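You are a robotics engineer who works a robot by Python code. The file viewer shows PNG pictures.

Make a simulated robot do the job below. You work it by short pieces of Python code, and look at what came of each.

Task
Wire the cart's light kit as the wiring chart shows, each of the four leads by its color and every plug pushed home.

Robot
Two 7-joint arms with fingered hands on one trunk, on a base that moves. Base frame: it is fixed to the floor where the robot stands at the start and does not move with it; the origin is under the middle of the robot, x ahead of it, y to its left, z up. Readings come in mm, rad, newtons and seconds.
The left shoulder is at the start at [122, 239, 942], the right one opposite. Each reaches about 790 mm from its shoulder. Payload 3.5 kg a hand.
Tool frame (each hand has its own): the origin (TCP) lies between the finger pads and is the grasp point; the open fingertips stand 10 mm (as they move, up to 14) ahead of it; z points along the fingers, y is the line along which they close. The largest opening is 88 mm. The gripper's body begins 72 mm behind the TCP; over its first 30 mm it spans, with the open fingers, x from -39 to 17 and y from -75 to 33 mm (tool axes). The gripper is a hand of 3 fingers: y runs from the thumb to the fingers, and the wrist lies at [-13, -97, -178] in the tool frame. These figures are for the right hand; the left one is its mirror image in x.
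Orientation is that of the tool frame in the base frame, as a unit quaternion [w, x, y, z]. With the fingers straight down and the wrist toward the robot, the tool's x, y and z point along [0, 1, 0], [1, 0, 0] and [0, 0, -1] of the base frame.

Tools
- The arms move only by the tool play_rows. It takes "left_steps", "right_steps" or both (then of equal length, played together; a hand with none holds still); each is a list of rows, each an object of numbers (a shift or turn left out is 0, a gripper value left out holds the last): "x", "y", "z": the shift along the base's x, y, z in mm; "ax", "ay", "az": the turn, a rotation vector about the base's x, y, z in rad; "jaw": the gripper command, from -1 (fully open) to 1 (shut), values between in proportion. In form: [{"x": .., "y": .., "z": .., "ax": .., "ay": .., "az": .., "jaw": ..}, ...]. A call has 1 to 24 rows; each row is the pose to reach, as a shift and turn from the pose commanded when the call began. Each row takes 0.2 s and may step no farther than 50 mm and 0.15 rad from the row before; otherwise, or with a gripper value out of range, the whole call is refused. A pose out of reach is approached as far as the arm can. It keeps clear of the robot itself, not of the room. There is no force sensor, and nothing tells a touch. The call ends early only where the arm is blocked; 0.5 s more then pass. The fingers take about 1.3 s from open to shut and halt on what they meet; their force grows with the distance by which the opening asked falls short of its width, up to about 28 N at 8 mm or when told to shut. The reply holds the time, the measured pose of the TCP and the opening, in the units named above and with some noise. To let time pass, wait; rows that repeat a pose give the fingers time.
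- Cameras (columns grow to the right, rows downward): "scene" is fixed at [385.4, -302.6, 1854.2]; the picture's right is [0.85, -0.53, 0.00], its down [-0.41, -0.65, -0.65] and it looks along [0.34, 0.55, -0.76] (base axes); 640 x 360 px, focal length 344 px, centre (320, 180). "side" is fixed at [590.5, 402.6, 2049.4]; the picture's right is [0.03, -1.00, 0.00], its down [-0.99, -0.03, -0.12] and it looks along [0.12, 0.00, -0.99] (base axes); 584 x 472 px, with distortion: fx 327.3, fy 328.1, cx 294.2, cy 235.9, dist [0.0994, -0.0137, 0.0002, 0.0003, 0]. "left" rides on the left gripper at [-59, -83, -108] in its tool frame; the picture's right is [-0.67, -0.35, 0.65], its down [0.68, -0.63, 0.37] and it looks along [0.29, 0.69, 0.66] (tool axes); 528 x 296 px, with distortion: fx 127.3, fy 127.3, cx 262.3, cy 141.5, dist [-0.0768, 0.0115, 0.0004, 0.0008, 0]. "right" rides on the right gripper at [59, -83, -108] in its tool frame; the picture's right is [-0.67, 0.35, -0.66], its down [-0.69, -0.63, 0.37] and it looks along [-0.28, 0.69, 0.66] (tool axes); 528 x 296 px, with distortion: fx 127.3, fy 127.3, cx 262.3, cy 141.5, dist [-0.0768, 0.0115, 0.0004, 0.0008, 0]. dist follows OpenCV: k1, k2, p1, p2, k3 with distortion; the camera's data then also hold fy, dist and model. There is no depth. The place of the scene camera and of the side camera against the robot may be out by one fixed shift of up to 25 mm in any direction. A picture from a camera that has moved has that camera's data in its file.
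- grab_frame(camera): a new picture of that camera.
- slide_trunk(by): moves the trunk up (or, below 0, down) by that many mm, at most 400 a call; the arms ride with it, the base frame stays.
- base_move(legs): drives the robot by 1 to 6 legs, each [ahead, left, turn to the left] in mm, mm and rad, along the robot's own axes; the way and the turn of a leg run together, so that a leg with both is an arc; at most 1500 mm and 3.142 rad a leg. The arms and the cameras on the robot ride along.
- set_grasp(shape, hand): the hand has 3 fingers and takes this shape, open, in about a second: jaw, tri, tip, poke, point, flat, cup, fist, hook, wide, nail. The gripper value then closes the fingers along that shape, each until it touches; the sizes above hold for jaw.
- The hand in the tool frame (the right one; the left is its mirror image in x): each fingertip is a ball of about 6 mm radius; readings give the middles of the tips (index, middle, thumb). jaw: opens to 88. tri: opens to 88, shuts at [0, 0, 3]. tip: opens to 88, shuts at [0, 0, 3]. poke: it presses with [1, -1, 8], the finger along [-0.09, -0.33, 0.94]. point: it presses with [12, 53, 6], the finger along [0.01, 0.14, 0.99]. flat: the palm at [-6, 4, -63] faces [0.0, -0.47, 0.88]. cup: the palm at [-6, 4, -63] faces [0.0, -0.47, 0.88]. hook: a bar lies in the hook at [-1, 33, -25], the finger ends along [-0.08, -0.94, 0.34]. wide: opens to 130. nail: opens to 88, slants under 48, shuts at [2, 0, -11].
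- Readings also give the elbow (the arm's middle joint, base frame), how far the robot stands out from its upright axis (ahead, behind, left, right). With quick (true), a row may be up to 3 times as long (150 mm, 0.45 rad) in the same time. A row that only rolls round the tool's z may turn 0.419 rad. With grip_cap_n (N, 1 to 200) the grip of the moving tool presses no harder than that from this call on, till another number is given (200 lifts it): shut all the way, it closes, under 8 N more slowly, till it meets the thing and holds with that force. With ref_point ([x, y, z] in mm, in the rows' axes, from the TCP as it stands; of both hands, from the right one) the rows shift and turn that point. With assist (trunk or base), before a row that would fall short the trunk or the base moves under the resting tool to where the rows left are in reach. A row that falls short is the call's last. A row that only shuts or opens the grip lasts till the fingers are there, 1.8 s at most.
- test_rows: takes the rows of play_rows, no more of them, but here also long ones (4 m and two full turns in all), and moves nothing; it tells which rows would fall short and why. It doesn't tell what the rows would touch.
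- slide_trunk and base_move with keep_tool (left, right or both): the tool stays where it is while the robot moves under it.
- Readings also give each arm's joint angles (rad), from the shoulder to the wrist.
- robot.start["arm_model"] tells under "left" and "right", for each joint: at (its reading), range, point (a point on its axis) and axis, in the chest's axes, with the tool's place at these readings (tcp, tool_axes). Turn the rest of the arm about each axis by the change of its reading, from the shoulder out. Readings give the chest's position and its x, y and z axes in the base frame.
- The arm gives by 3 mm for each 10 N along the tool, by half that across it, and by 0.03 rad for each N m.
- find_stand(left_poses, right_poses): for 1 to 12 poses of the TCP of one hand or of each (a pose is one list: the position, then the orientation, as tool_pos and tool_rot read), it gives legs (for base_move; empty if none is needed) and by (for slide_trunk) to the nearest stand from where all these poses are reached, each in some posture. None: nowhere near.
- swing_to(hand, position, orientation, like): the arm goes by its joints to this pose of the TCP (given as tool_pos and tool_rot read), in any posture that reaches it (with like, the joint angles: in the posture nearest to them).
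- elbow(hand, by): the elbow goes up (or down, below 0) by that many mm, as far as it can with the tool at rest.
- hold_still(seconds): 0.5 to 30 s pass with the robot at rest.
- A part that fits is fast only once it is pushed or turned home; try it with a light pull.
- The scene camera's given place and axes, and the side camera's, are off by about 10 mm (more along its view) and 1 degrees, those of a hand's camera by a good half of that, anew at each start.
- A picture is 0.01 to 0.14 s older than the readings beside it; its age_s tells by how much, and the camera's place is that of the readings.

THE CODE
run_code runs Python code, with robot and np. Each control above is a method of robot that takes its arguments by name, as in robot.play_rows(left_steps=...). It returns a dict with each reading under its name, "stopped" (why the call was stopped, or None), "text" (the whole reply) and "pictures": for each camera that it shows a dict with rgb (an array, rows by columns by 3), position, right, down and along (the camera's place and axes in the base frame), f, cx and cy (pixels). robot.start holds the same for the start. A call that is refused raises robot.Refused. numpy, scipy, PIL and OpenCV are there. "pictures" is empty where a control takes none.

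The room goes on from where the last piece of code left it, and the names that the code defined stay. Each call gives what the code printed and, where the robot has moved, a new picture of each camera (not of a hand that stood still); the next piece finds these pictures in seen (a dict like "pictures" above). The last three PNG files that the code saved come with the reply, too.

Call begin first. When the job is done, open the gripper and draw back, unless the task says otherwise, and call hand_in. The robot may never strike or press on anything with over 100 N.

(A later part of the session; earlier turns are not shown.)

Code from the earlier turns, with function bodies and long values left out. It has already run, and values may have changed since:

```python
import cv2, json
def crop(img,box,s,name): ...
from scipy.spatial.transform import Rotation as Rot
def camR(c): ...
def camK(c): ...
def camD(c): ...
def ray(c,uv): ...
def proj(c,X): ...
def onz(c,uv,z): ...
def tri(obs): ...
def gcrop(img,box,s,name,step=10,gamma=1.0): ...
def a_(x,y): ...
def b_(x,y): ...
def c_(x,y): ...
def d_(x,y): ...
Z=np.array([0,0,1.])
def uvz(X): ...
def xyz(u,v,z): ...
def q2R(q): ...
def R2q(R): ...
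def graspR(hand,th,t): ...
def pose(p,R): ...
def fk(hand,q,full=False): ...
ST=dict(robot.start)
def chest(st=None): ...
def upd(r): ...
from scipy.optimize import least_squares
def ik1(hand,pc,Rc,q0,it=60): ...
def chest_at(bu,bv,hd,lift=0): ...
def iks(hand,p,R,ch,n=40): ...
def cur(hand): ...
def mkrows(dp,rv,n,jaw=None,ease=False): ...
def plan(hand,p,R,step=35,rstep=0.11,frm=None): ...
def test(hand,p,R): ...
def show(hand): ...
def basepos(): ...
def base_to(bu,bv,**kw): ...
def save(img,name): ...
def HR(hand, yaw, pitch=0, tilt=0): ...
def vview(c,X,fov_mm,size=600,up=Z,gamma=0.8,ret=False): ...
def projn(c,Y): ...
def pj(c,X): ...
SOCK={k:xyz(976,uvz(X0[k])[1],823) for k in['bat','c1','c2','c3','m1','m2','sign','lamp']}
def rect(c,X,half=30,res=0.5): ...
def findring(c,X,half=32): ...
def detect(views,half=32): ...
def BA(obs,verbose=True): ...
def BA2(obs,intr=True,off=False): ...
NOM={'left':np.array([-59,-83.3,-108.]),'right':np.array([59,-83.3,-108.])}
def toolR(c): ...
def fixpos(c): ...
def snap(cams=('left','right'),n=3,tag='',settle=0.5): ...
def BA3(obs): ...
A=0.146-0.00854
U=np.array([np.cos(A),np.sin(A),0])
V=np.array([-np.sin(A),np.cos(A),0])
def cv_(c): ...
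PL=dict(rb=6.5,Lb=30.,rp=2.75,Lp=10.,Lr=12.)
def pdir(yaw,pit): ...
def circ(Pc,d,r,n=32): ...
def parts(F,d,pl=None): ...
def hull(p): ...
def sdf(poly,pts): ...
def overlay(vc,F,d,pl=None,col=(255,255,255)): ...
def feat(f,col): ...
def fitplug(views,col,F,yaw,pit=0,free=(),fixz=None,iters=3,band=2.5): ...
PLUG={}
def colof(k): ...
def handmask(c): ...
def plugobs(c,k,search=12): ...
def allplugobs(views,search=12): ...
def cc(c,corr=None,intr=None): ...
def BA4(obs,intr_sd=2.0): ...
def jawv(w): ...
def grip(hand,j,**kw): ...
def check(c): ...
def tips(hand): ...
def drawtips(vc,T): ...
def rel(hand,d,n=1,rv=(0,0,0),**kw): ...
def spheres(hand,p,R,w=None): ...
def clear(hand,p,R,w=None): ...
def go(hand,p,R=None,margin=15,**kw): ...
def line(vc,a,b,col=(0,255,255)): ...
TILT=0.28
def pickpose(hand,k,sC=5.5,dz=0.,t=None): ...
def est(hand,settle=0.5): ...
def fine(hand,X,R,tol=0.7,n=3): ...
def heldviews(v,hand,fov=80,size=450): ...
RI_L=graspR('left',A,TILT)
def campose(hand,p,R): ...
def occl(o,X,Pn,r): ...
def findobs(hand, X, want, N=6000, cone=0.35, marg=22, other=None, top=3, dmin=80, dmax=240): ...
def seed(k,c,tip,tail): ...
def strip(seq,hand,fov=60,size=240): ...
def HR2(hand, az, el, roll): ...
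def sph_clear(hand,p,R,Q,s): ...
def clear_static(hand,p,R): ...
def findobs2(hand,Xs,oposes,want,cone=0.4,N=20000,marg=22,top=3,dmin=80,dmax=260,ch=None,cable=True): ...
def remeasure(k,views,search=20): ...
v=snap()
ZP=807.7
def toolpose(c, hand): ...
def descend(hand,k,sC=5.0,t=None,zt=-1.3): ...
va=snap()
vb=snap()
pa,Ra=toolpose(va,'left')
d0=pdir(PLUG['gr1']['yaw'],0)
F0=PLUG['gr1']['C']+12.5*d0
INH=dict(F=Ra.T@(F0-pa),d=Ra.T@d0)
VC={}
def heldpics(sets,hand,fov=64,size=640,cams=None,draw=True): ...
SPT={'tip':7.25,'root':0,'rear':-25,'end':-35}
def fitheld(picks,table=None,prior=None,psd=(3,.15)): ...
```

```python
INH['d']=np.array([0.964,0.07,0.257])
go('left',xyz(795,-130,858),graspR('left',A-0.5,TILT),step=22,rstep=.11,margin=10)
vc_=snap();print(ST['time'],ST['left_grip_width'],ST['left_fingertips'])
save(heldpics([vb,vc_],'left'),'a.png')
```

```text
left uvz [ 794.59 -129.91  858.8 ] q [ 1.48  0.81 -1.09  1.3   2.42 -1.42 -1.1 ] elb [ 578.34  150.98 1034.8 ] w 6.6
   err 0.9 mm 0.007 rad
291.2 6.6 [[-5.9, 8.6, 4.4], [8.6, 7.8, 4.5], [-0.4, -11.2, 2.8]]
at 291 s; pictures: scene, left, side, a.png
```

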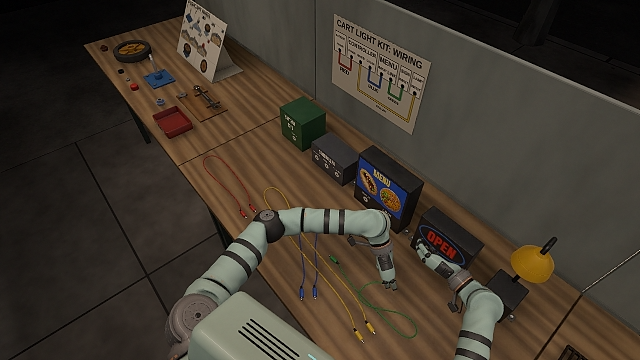

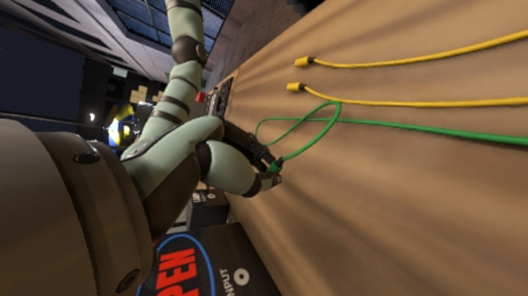

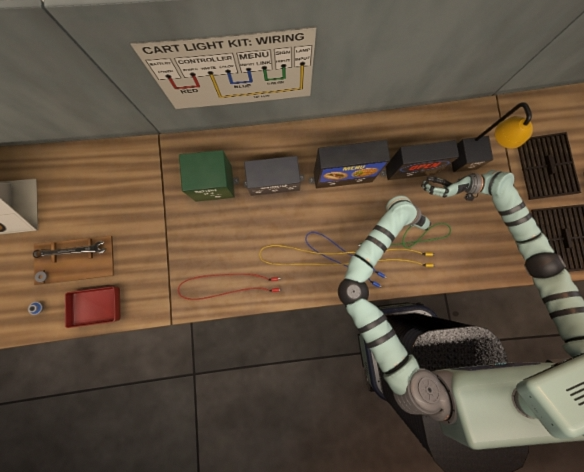

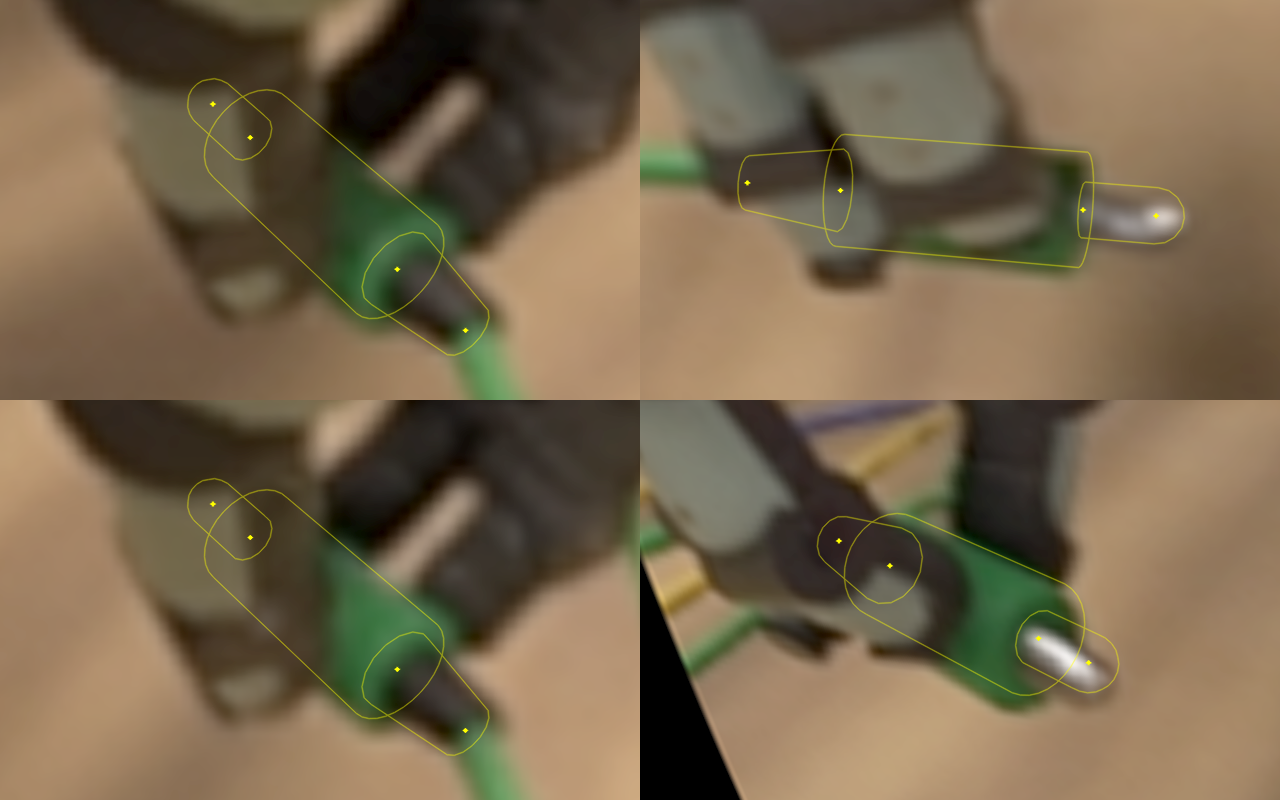

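```python
fitheld([((0,'left'),'end',(472,335),.5),((0,'left'),'rear',(398,272),.6),((0,'right'),'tip',(518,219),.5),((0,'right'),'root',(443,214),.7),((0,'right'),'end',(108,170),1.2),
((1,'left'),'end',(476,330),.5),((1,'left'),'rear',(400,268),.6),((1,'right'),'tip',(446,273),.4),((1,'right'),'root',(393,247),.6)])
def inspose(hand,k,gap,dv=0,dz=0,maxcorr=1.0):
    # pose that puts the pin's end `gap` mm before the socket face, along its axis
    Rn=graspR(hand,A,TILT);dw=Rn@INH['d'];ax=np.cross(dw,U);R=Rot.from_rotvec(ax/np.linalg.norm(ax)*np.arcsin(np.linalg.norm(ax))*maxcorr).as_matrix()@Rn
    return SOCK[k]+dv*V+dz*Z-gap*U-R@(INH['F']+10*INH['d']),R
def go2(tg,step=30,rstep=0.11,margin=10):
    pl={h:plan(h,*tg[h],step,rstep) for h in tg};n=max(a[2] for a in pl.values());assert n<=24,n
    for i in range(1,n+1):
        ps={h:(cur(h)[0]+pl[h][0]*i/n,Rot.from_rotvec(pl[h][1]*i/n).as_matrix()@cur(h)[1]) for h in tg}
        c=sph_clear('left',*ps['left'],*spheres('right',*ps['right']));assert c>margin,('hands',i,c)
        for h in tg: c=clear_static(h,*ps[h]);assert c>min(margin,clear_static(h,*cur(h))-1),(h,i,c)
    kw={h+'_steps':mkrows(pl[h][0],pl[h][1],n) for h in tg};t=robot.test_rows(**kw)['text'];assert 'every row is in reach' in t,t
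    r=upd(robot.play_rows(**kw));show('left');show('right')
Xi,Ri=inspose('left','sign',25);print(uvz(Xi),Rot.from_matrix(Ri@RI_L.T).as_rotvec())
go2({'left':(xyz(835,-125,855),Ri),'right':(xyz(850,-235,965),HR2('right',1.6,0.16,-1.45))})
go('left',Xi,Ri,step=25,margin=5)
p,R=est('left');Xi,Ri=inspose('left','sign',5);rel('left',Xi-p,3,Rot.from_matrix(Ri@R.T).as_rotvec())
vd=snap();p,R=toolpose(vd,'left');print(ST['time'],uvz(p-Xi),ST['left_grip_width'])
def sockpics(w,hand,k,fov=64,size=640):
    p,R=toolpose(w,hand);F=p+R@INH['F'];d=R@INH['d'];row=[]
    for h in w:
        c=cv_(w[h]);vc=vview(c,(F+SOCK[k])/2-(16*U if h==hand else 3*U),fov,(size,size*3//4),ret=True,gamma=.7);VC[('s',h)]=(vc,p,R);raw=vc['rgb'].copy()
        overlay(vc,F,d,col=(255,255,0))
        for r in(12,3.5): cv2.polylines(vc['rgb'],[np.round(pj(vc,circ(SOCK[k],U,r))*16).astype(np.int32)],True,(0,255,255),1,cv2.LINE_AA,4)
        row.append(np.vstack([raw,vc['rgb']]))
    print('tip-socket',uvz(F+10*d-SOCK[k]),'dir',uvz(d))
    return np.hstack(row)
save(sockpics(vd,'left','sign'),'a.png')
```

```text
F [15.62  0.09 11.41] d [0.961, 0.058, 0.269] sd [0.36 0.51 0.27 0.02 0.01] res [-0.26 -0.95  0.52 -0.26 -0.73  0.78 -0.26  0.36 -0.33  1.46 -1.01 -0.01  0.2   0.39  0.11 -0.68  0.45 -0.35 -0.1   0.06  0.22  0.08  0.08]
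[ 916.73 -146.88  852.02] [-0.    0.01  0.06]
left uvz [ 836.31 -126.09  854.6 ] q [ 1.52  0.85 -1.19  1.38  2.05 -1.04 -0.61] elb [ 574.76  157.93 1045.6 ] w 6.6
right uvz [ 849.6  -233.62  964.  ] q [ 1.25  0.46 -0.25  0.97  2.58 -1.8  -2.12] elb [ 579.07 -502.79  946.8 ] w 26.9
left uvz [ 917.91 -147.07  852.3 ] q [ 1.61  0.5  -1.09  0.69  2.18 -1.23 -0.92] elb [ 602.33   55.79 1040.6 ] w 6.6
   err 1.2 mm 0.010 rad
297.0 [-1.47 -0.59 -0.08] 6.7
tip-socket [-6.47 -0.55 -0.11] dir [ 1.  0. -0.]
at 297 s; pictures: scene, right, left, side, a.png
```

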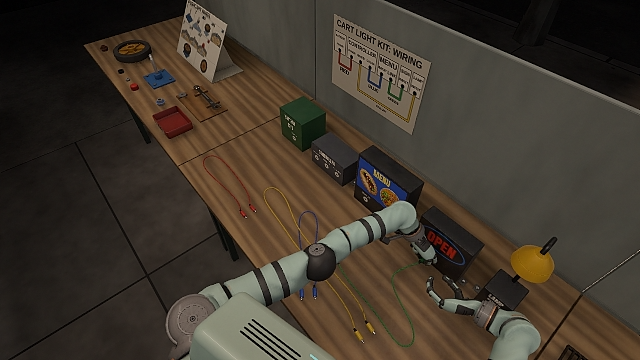

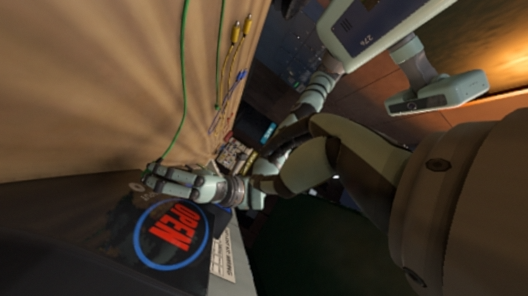

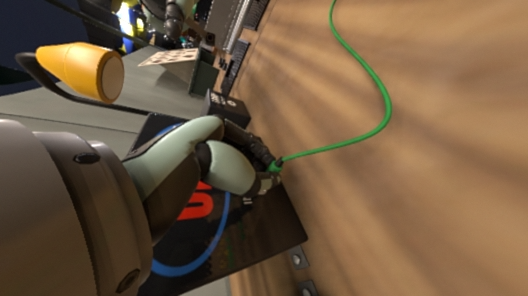

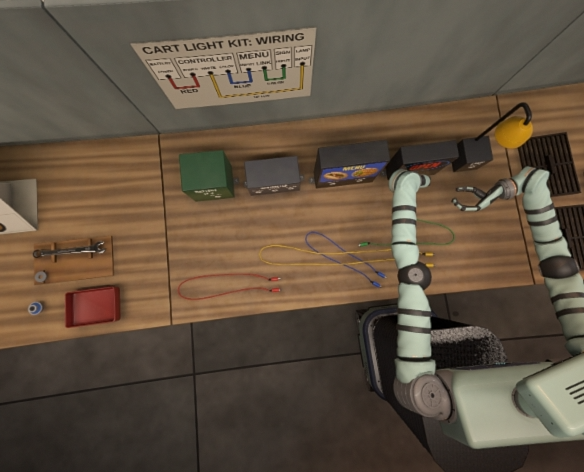

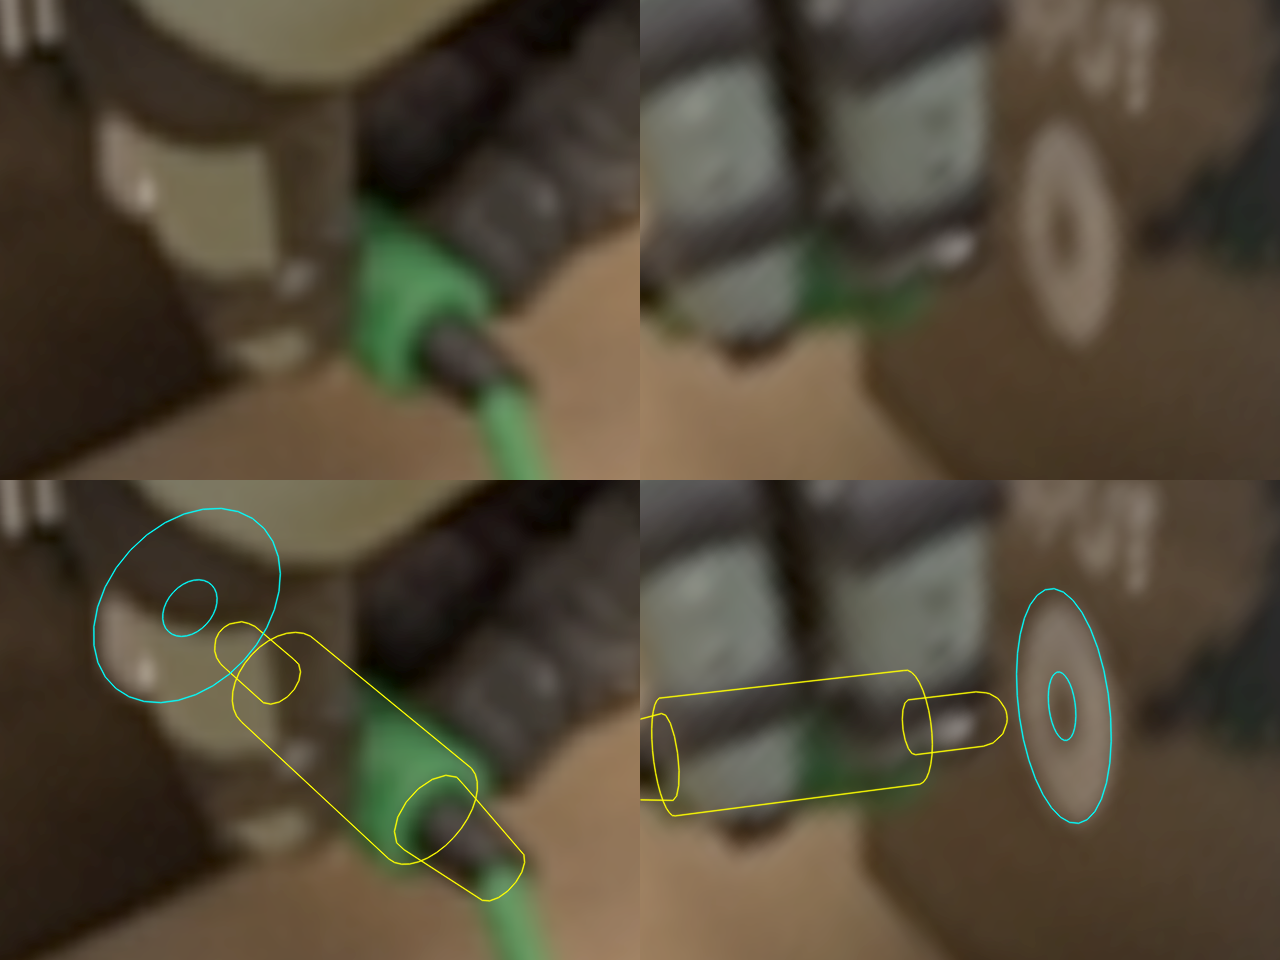

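```python
INH['F']=INH['F']+R.T@(-1.0*Z)
rows=[dict(zip('xyz',map(float,1.2*Z+0.5*V+U*s))) for s in(3,6,9,12)]
upd(robot.play_rows(left_steps=rows))
ve=snap();p,R=toolpose(ve,'left');print(ST['time'],ST['left_grip_width'],ST['left_fingertips'])
save(sockpics(ve,'left','sign'),'a.png')
```

```text
298.0 6.7 [[-5.9, 8.6, 4.4], [8.6, 7.8, 4.5], [-0.4, -11.2, 2.8]]
tip-socket [-6.34  0.38 -1.39] dir [ 1.  0. -0.]
at 298 s; pictures: scene, side, a.png
```

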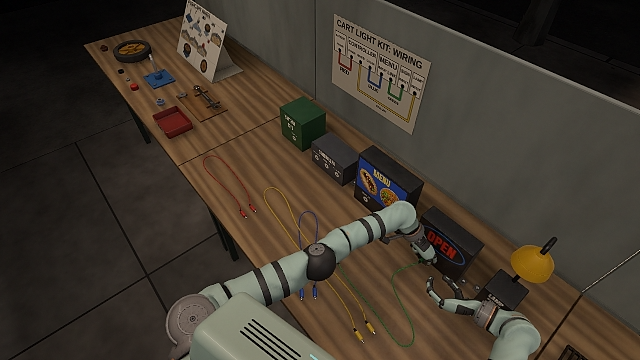

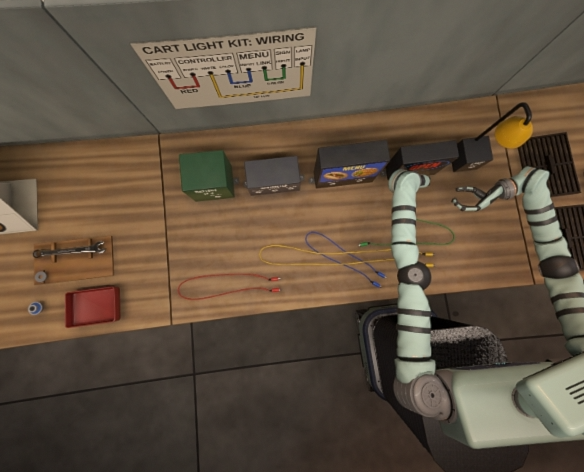

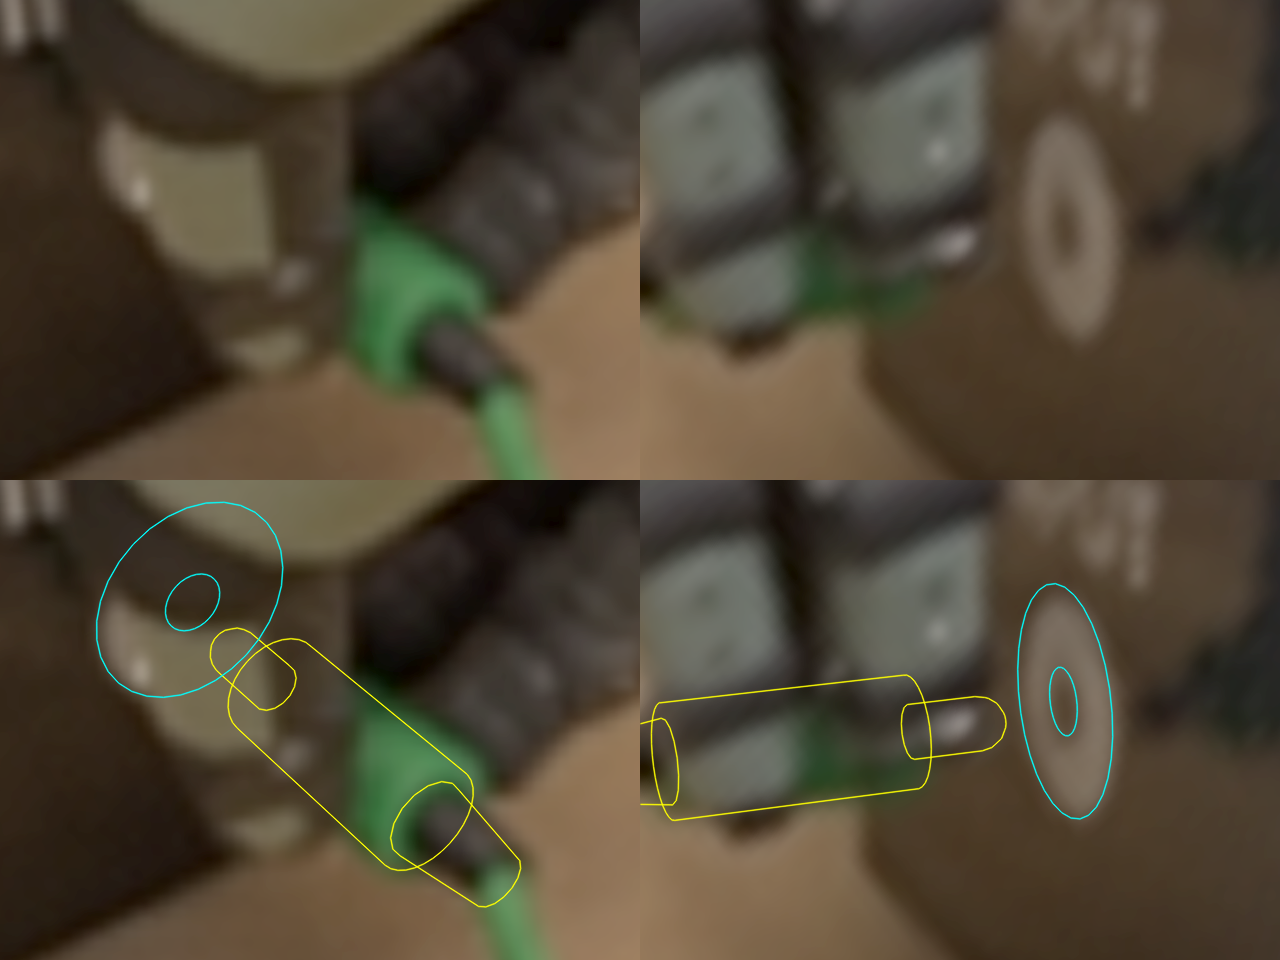

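```python
show('left');print(robot.test_rows(left_steps=rows)['text']);print(ST['text'])
```

```text
left uvz [ 936.77 -147.15  851.7 ] q [ 1.74  0.26 -1.03  0.12  2.32 -1.36 -1.19] elb [ 607.38  -25.87 1057.6 ] w 6.7
left hand would fall short: row 1, 2, 3, 4 (row 1: the arm is stretched; short by 3.0 mm and 0.0 rad; the last pose is in reach with the trunk moved by -150.0 mm; with assist the robot looks for a place from which the rows are in reach)
left fingertips at the last pose, as now bent (base frame): [[952.0, -24.0, 848.0], [967.0, -21.0, 852.0], [954.0, -3.0, 851.0]]
time: 298.0
left_tool_pos: [948.1, -17.4, 851.7]
left_tool_rot: [-0.014, 0.986, 0.097, 0.135]
left_grip_width: 6.7
left_shape: jaw
left_fingertips: [[-5.9, 8.6, 4.4], [8.6, 7.8, 4.5], [-0.4, -11.2, 2.8]]
left_joint angles: [1.737, 0.262, -1.033, 0.12, 2.316, -1.358, -1.189]
left_elbow: [605.2, 57.6, 1057.6]
right_tool_pos: [872.6, -115.9, 964.3]
right_tool_rot: [0.512, -0.439, 0.636, 0.375]
right_grip_width: 26.9
right_shape: jaw
right_fingertips: [[5.0, 19.4, 2.7], [-8.8, 18.5, 2.5], [0.4, -20.0, 1.6]]
right_joint angles: [1.244, 0.461, -0.253, 0.981, 2.581, -1.796, -2.114]
right_elbow: [641.4, -420.0, 947.9]
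trunk travel left (down, up): [-152.0, 302.0]
robot x, y, heading: [231.4, -181.9, 0.159]
stands out: [750.0, 253.0, 304.0, 368.0]
chest position: [279.0, -174.1, 1068.8]
chest axes: [[0.9587, 0.1466, -0.2439], [-0.1511, 0.9885, 0.0004], [0.2412, 0.0365, 0.9698]]
at 298 s; pictures: scene, side
```

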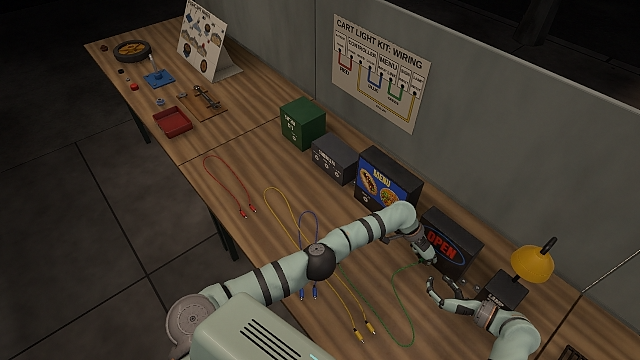

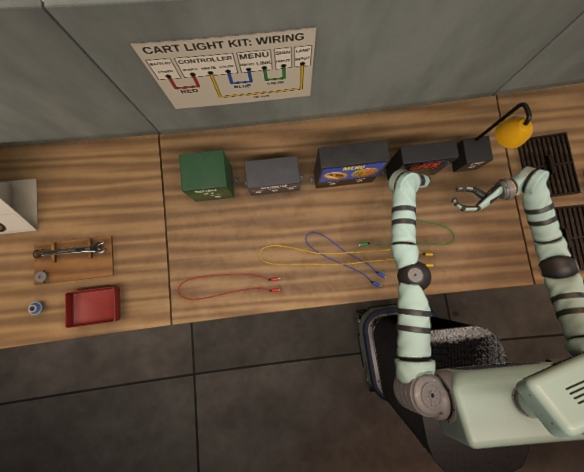

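```python
upd(robot.play_rows(left_steps=mkrows(-75*U,np.zeros(3),3),right_steps=mkrows(-55*U,np.zeros(3),3)))
r=upd(robot.base_move(legs=[[55.,0.,0.]]));print(basepos(),ST['time']);show('left');show('right')
Xi,Ri=inspose('left','sign',5);print(robot.test_rows(left_steps=mkrows(Xi+22*U-cur('left')[0],np.zeros(3),4))['text'])
p,R=est('left');rel('left',Xi-p,3,Rot.from_matrix(Ri@R.T).as_rotvec())
vd=snap();p,R=toolpose(vd,'left');print(ST['time'],uvz(p-Xi),ST['left_grip_width']);show('left')
save(sockpics(vd,'left','sign'),'a.png')
```

```text
(np.float64(261.01182279052273), np.float64(-207.62427209642118), 0.011539999999999995) 301.6
left uvz [ 912.4  -146.71  855.4 ] q [ 1.55  0.75 -1.18  1.23  2.06 -1.06 -0.65] elb [ 644.09  126.33 1042.6 ] w 6.7
right uvz [ 848.44 -233.26  965.7 ] q [ 1.06  0.51 -0.24  1.36  2.51 -1.66 -2.  ] elb [ 607.86 -531.81  905.8 ] w 26.9
every row is in reach
left fingertips at the last pose, as now bent (base frame): [[967.0, -22.0, 845.0], [982.0, -20.0, 849.0], [969.0, -2.0, 848.0]]
304.3 [ 1.45  0.94 -1.52] 6.7
left uvz [ 938.83 -146.12  851.3 ] q [ 1.56  0.65 -1.15  1.03  2.11 -1.12 -0.76] elb [ 649.17  103.22 1038.6 ] w 6.7
tip-socket [-3.54  0.99 -1.51] dir [1. 0. 0.]
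at 304 s; pictures: scene, left, side, a.png
```

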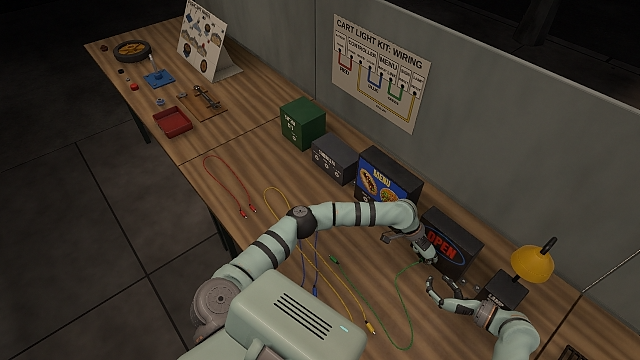

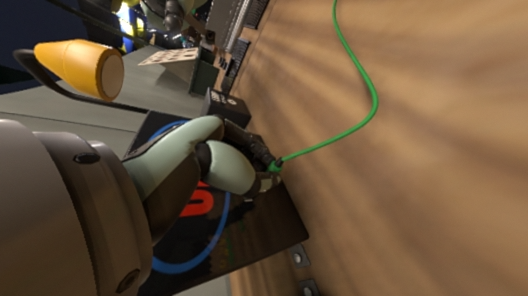

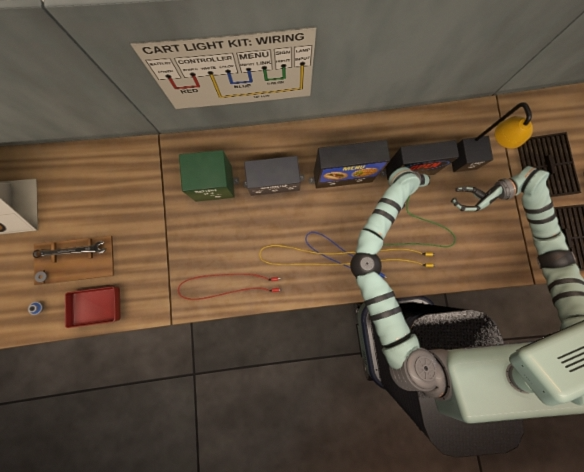

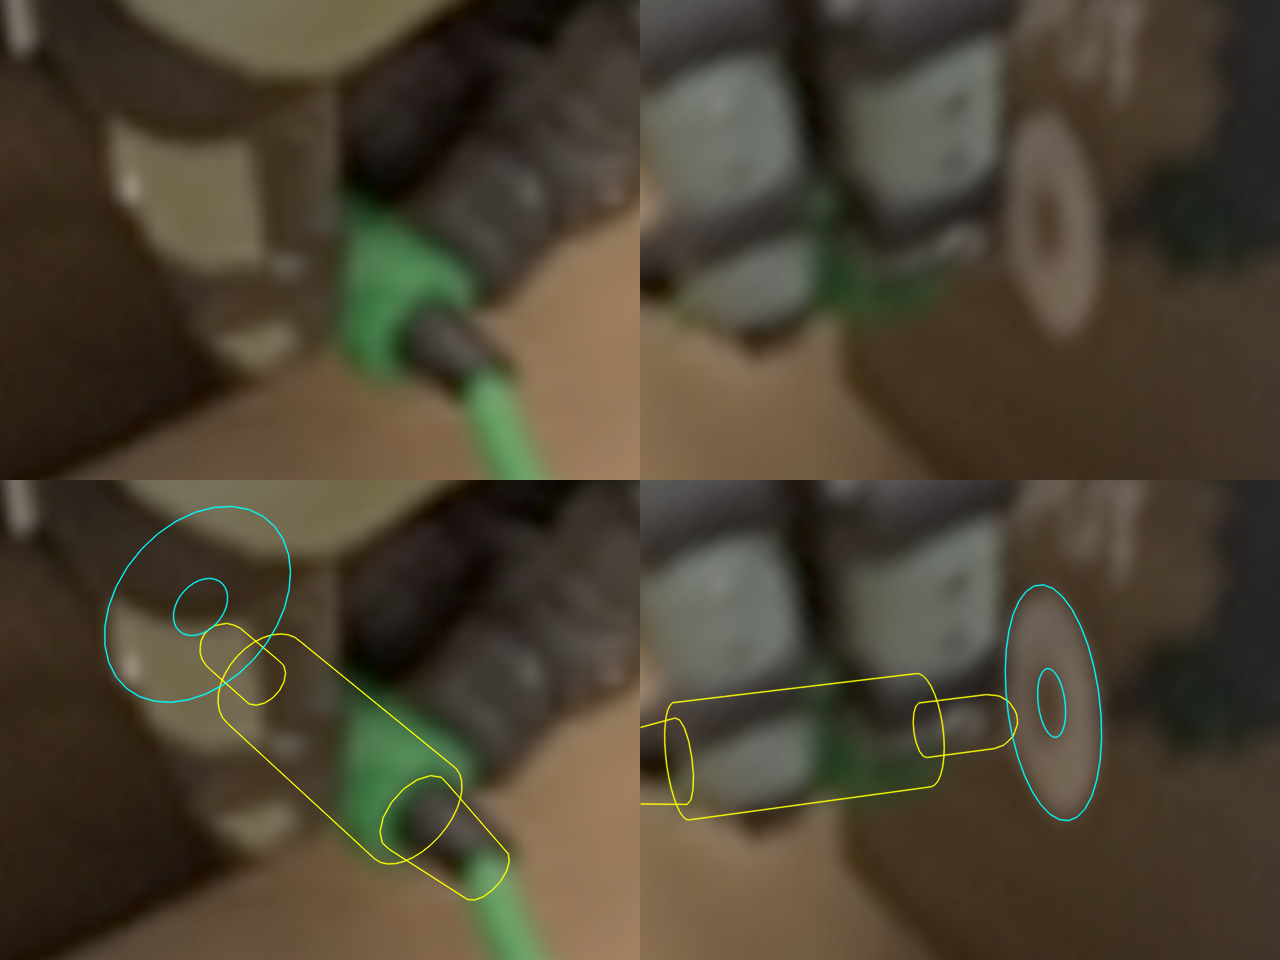

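```python
def feed(hand,corr,ss,**kw):
    rows=[dict(zip('xyz',map(float,corr+U*s))) for s in ss];r=upd(robot.play_rows(**{hand+'_steps':rows},**kw))
    if 'short' in r['text'] or 'block' in r['text']: print(r['text'])
feed('left',1.8*Z-0.8*V,(0,1,3,5,7,9))
ve=snap();p,R=toolpose(ve,'left');print(ST['time'],ST['left_grip_width'],ST['left_fingertips'])
save(sockpics(ve,'left','sign'),'a.png')
```

```text
306.2 6.6 [[-5.9, 8.6, 4.4], [8.6, 7.8, 4.5], [-0.4, -12.3, 3.1]]
tip-socket [ 3.78 -1.1   1.15] dir [ 1.  0. -0.]
at 306 s; pictures: scene, left, side, a.png
```

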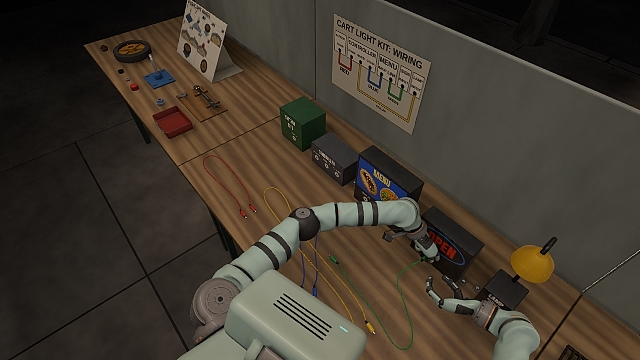

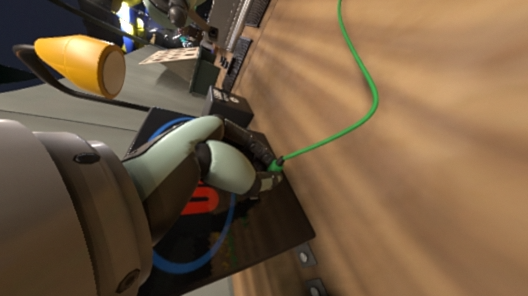

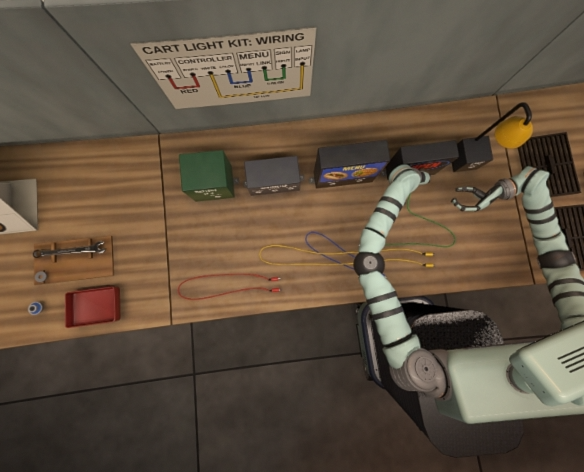

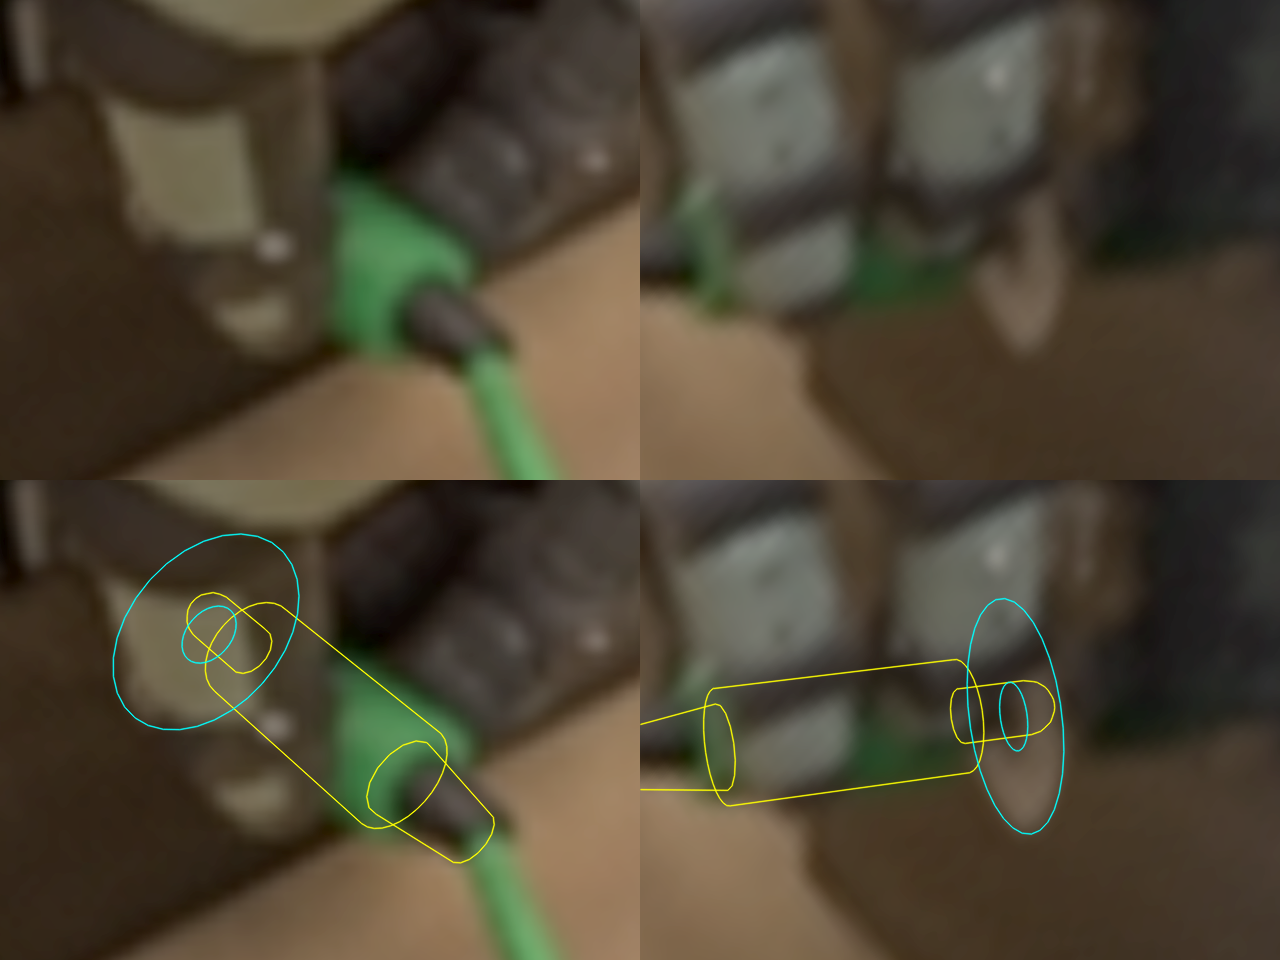

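```python
INH['F']=INH['F']-2.8*INH['d']
rows=[dict(zip('xyz',map(float,0.9*V-0.7*Z-1.0*U)),jaw=1.0)]
upd(robot.play_rows(left_steps=rows*2,grip_cap_n=12))
feed('left',0*Z,(2,4,6))
ve=snap();p,R=toolpose(ve,'left');print(ST['time'],ST['left_grip_width'],ST['left_fingertips'])
save(sockpics(ve,'left','sign'),'a.png')
```

```text
308.6 0.0 [[-1.7, 2.0, 3.4], [8.6, 0.9, 2.4], [1.7, -3.1, 2.7]]
tip-socket [ 8.44 -0.48 -0.51] dir [ 1.  0. -0.]
at 309 s; pictures: scene, left, side, a.png
```

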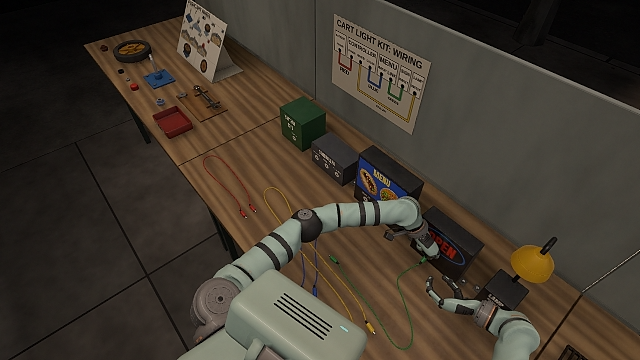

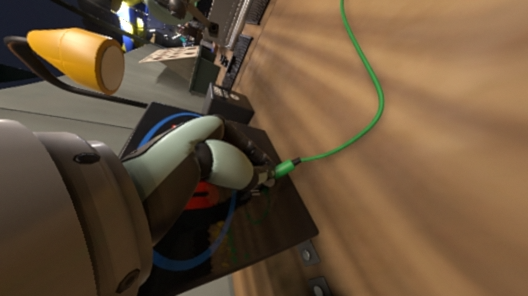

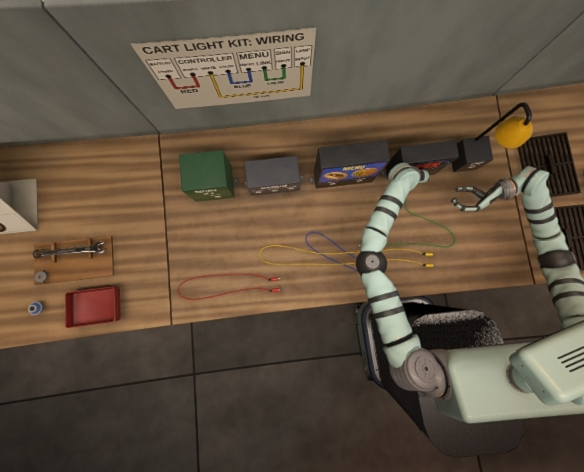

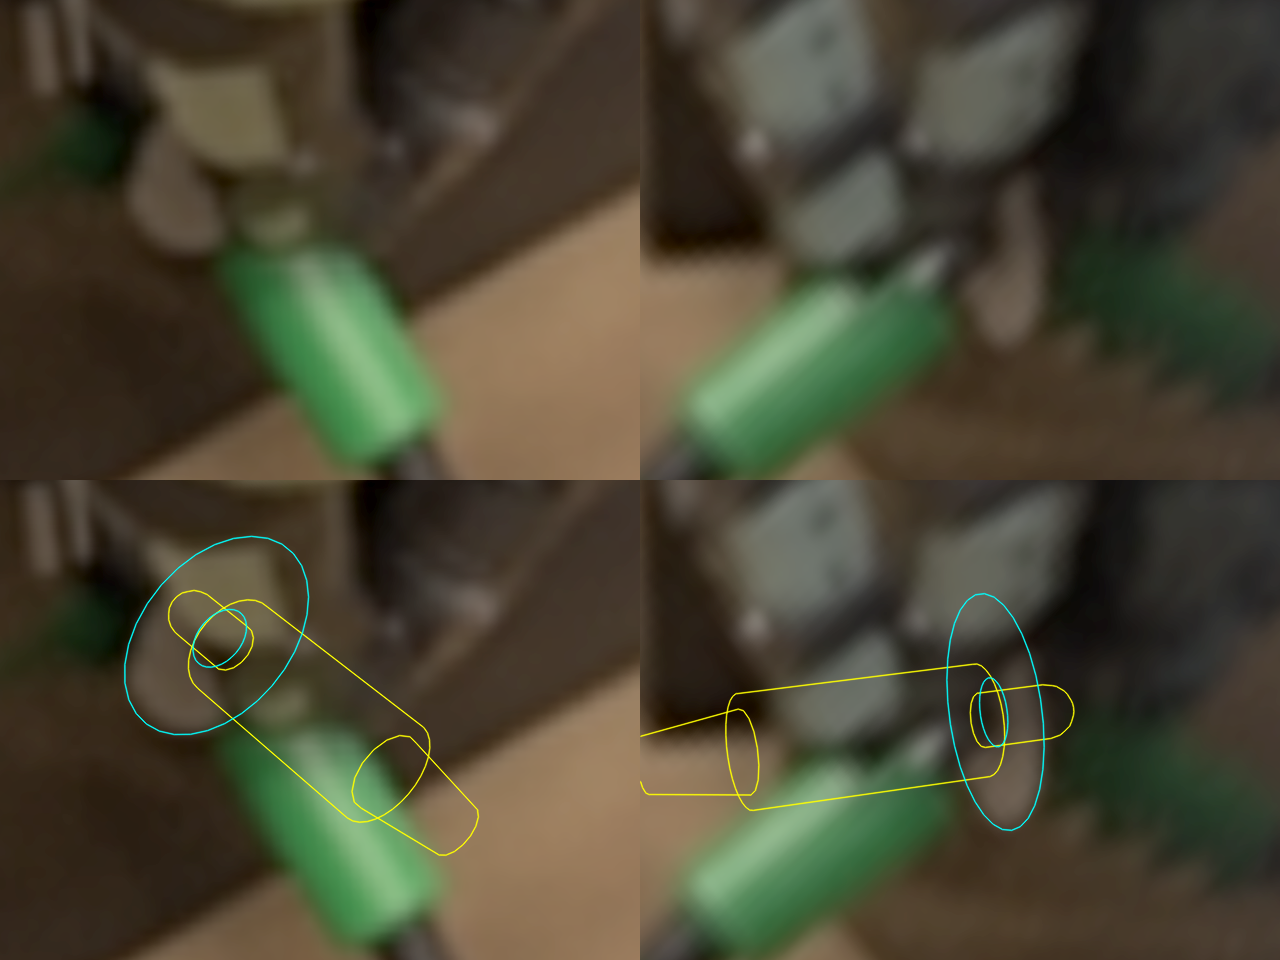

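```python
rel('left',-25*U,2,grip_cap_n=3);rel('left',-50*U-24*Z+30*V,4)
v=snap();a=heldviews(v,'left',100,400)
grip('left',jawv(24));rel('left',50*Z,3)
upd(robot.elbow(hand='right',by=70));show('right')
v=snap();save(a,'a.png');gcrop(v['left']['rgb'],(230,80,430,260),4,'b.png')
```

```text
left w 24.7 [[-5.4, 17.9, 2.8], [9.2, 18.1, 2.8], [-0.5, -18.2, 2.1]]
right uvz [ 848.13 -233.32  965.9 ] q [ 1.19  0.79 -0.69  1.37  2.83 -1.33 -2.34] elb [ 612.54 -582.63  970.6 ] w 26.9
at 316 s; pictures: scene, left, side, a.png, b.png
```

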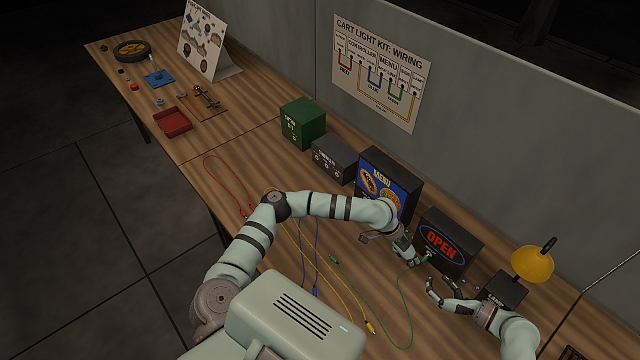

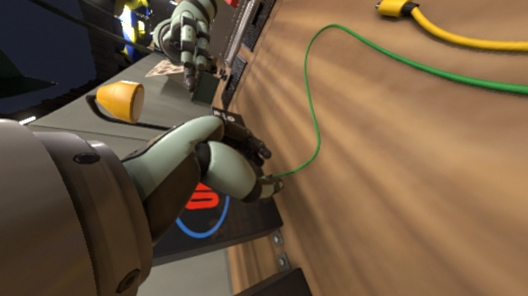

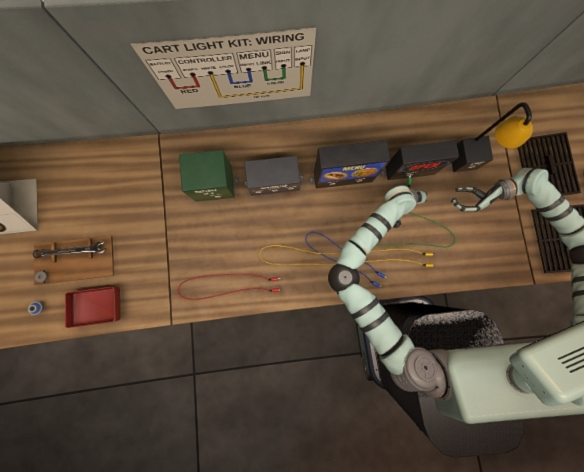

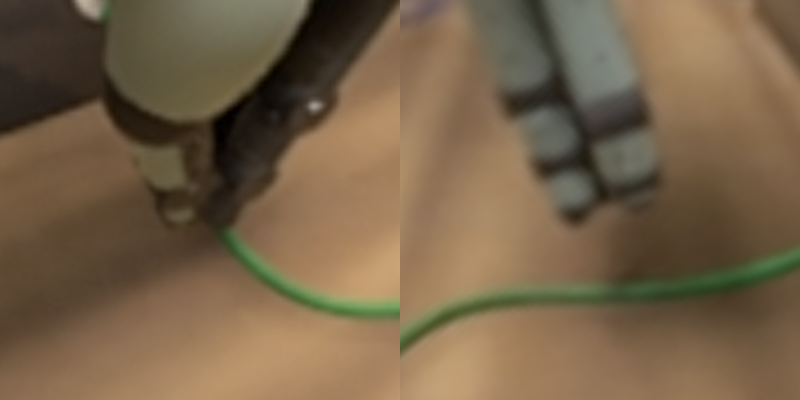

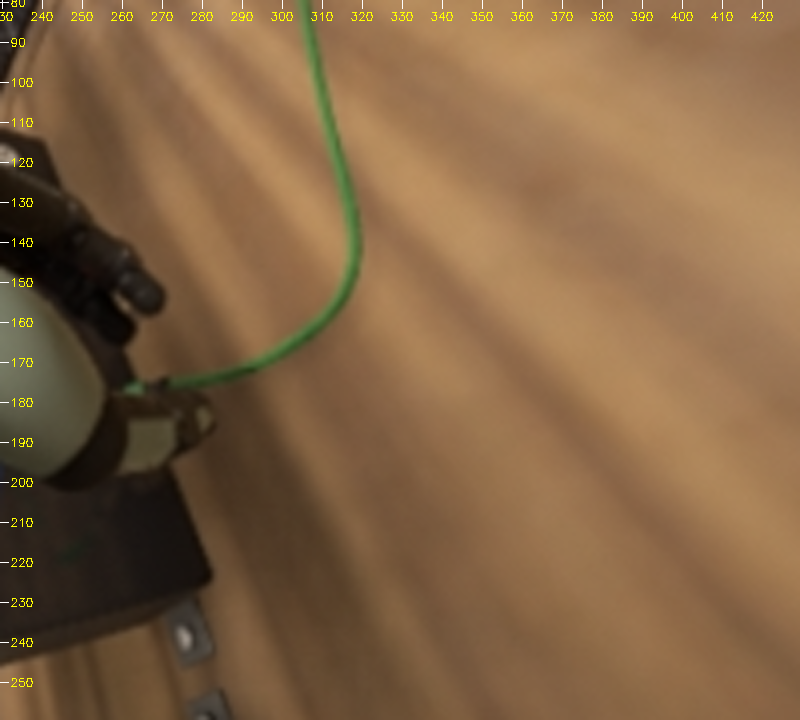

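```python
go('left',xyz(900,-60,870),HR('left',0.5,0.3,0.0))
v=snap()
def sockview(c,k,fov=70,size=640,depth=None):
    d=cv_(c);vc=vview(d,SOCK[k]-15*U-4*Z,fov,(size,size*3//4),ret=True,gamma=.7);VC[('k',c['cam'])]=(vc,np.zeros(3),np.eye(3))
    if depth is not None:
        base=vc['rgb'].copy();overlay(vc,SOCK[k]+(depth-10)*U,U,col=(255,255,0))
        cv2.polylines(vc['rgb'],[np.round(pj(vc,circ(SOCK[k],U,12))*16).astype(np.int32)],True,(0,255,255),1,cv2.LINE_AA,4)
        vc['rgb']=cv2.addWeighted(base,.5,vc['rgb'],.5,0)
    return vc['rgb']
save(np.hstack([sockview(v[h],'sign') for h in v]),'a.png')
```

```text
left uvz [900.68 -59.98 871.2 ] q [ 1.38  1.11 -1.16  1.76  1.09 -0.77  0.93] elb [ 582.2   228.48 1047.5 ] w 25.3
   err 1.4 mm 0.005 rad
at 319 s; pictures: scene, left, side, a.png
```

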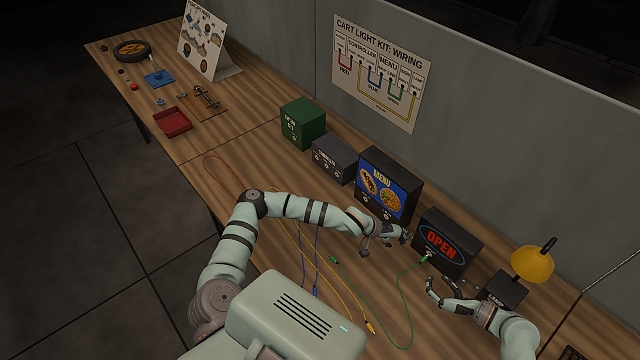

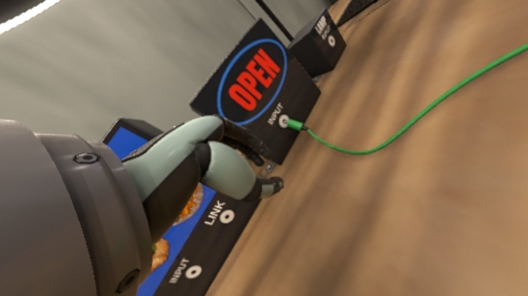

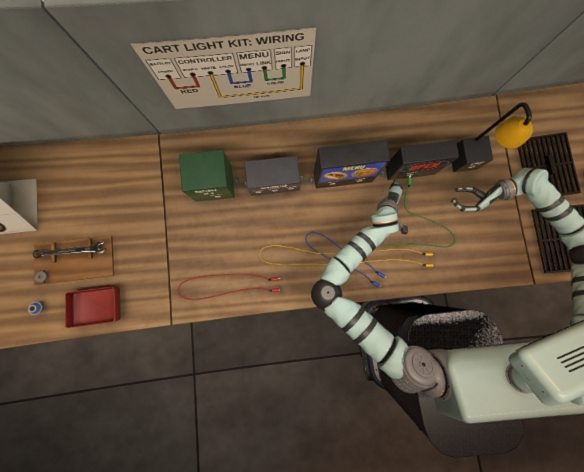

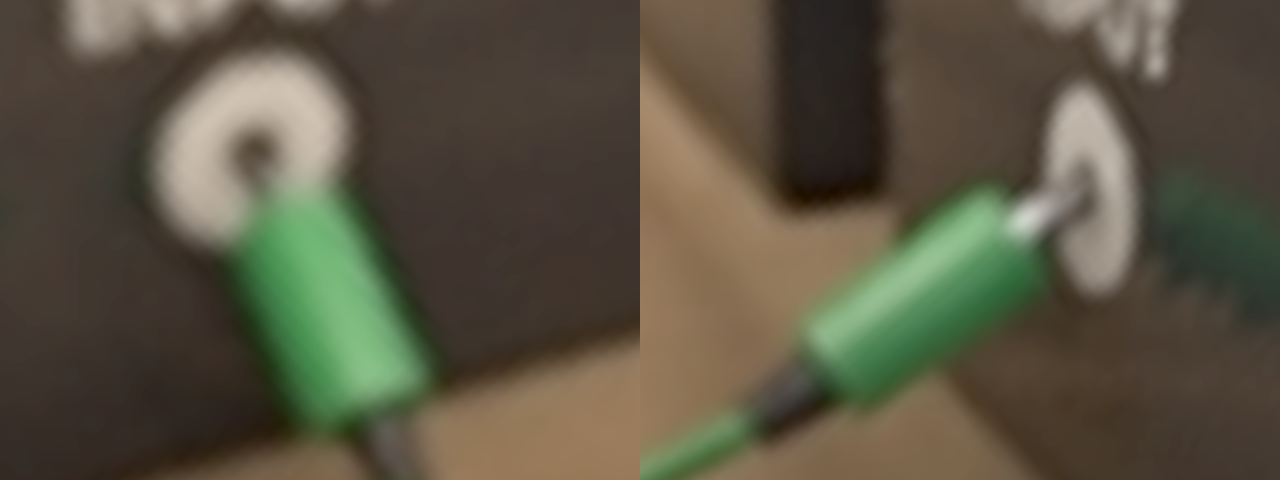

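```python
def fitfree(k,views,F,yaw,pit):
    vs=[cv_(c) for c in views];F,yw,pt,pl,e=fitplug(vs,colof(k),F,yaw,pit,iters=4);d=pdir(yw,pt)
    print('F',uvz(F),'yaw %.3f pit %.3f e %.2f'%(yw-A,pt,e))
    return F,d,np.hstack([overlay(vview(c,F-10*d,70,500,ret=True,gamma=.7),F,d) for c in vs])
a,e=tri([(VC[('k','left')][0],(293,228)),(VC[('k','right')][0],(378,231))]);b,e2=tri([(VC[('k','left')][0],(415,490)),(VC[('k','right')][0],(115,422))]);print(uvz(a),e,uvz(b),e2)
d=(a-b)/np.linalg.norm(a-b)
F,d,im=fitfree('gr1',[v['left'],v['right']],a,np.arctan2(d[1],d[0]),np.arcsin(d[2]));save(im,'a.png');print('tip centre',uvz(F+7.25*d-SOCK['sign']))
check(v['left']);check(v['right'])
```

```text
[ 961.38 -145.6   840.47] [0.9191154684061247, 0.9191154684064973] [ 931.34 -145.23  823.02] [0.12506817436555753, 0.1250681743654461]
F [ 961.4  -145.03  841.29] yaw -0.002 pit 0.543 e 0.12
tip centre [-2.21  0.88 -0.21]
   left m1 px [-0.04  0.48] mm [-0.    0.81 -0.38]
   left m2 px [-0.15  0.48] mm [ 0.    0.81 -0.22]
   left lamp px [-0.09  0.17] mm [-0.    0.55 -0.03]
   right ye1 px [-0.84  1.22] mm [ 2.22  1.26 -0.07] 0.86
   right ye2 px [-0.24  0.53] mm [ 0.34  1.   -0.11] 0.91
at 319 s; pictures: a.png
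```

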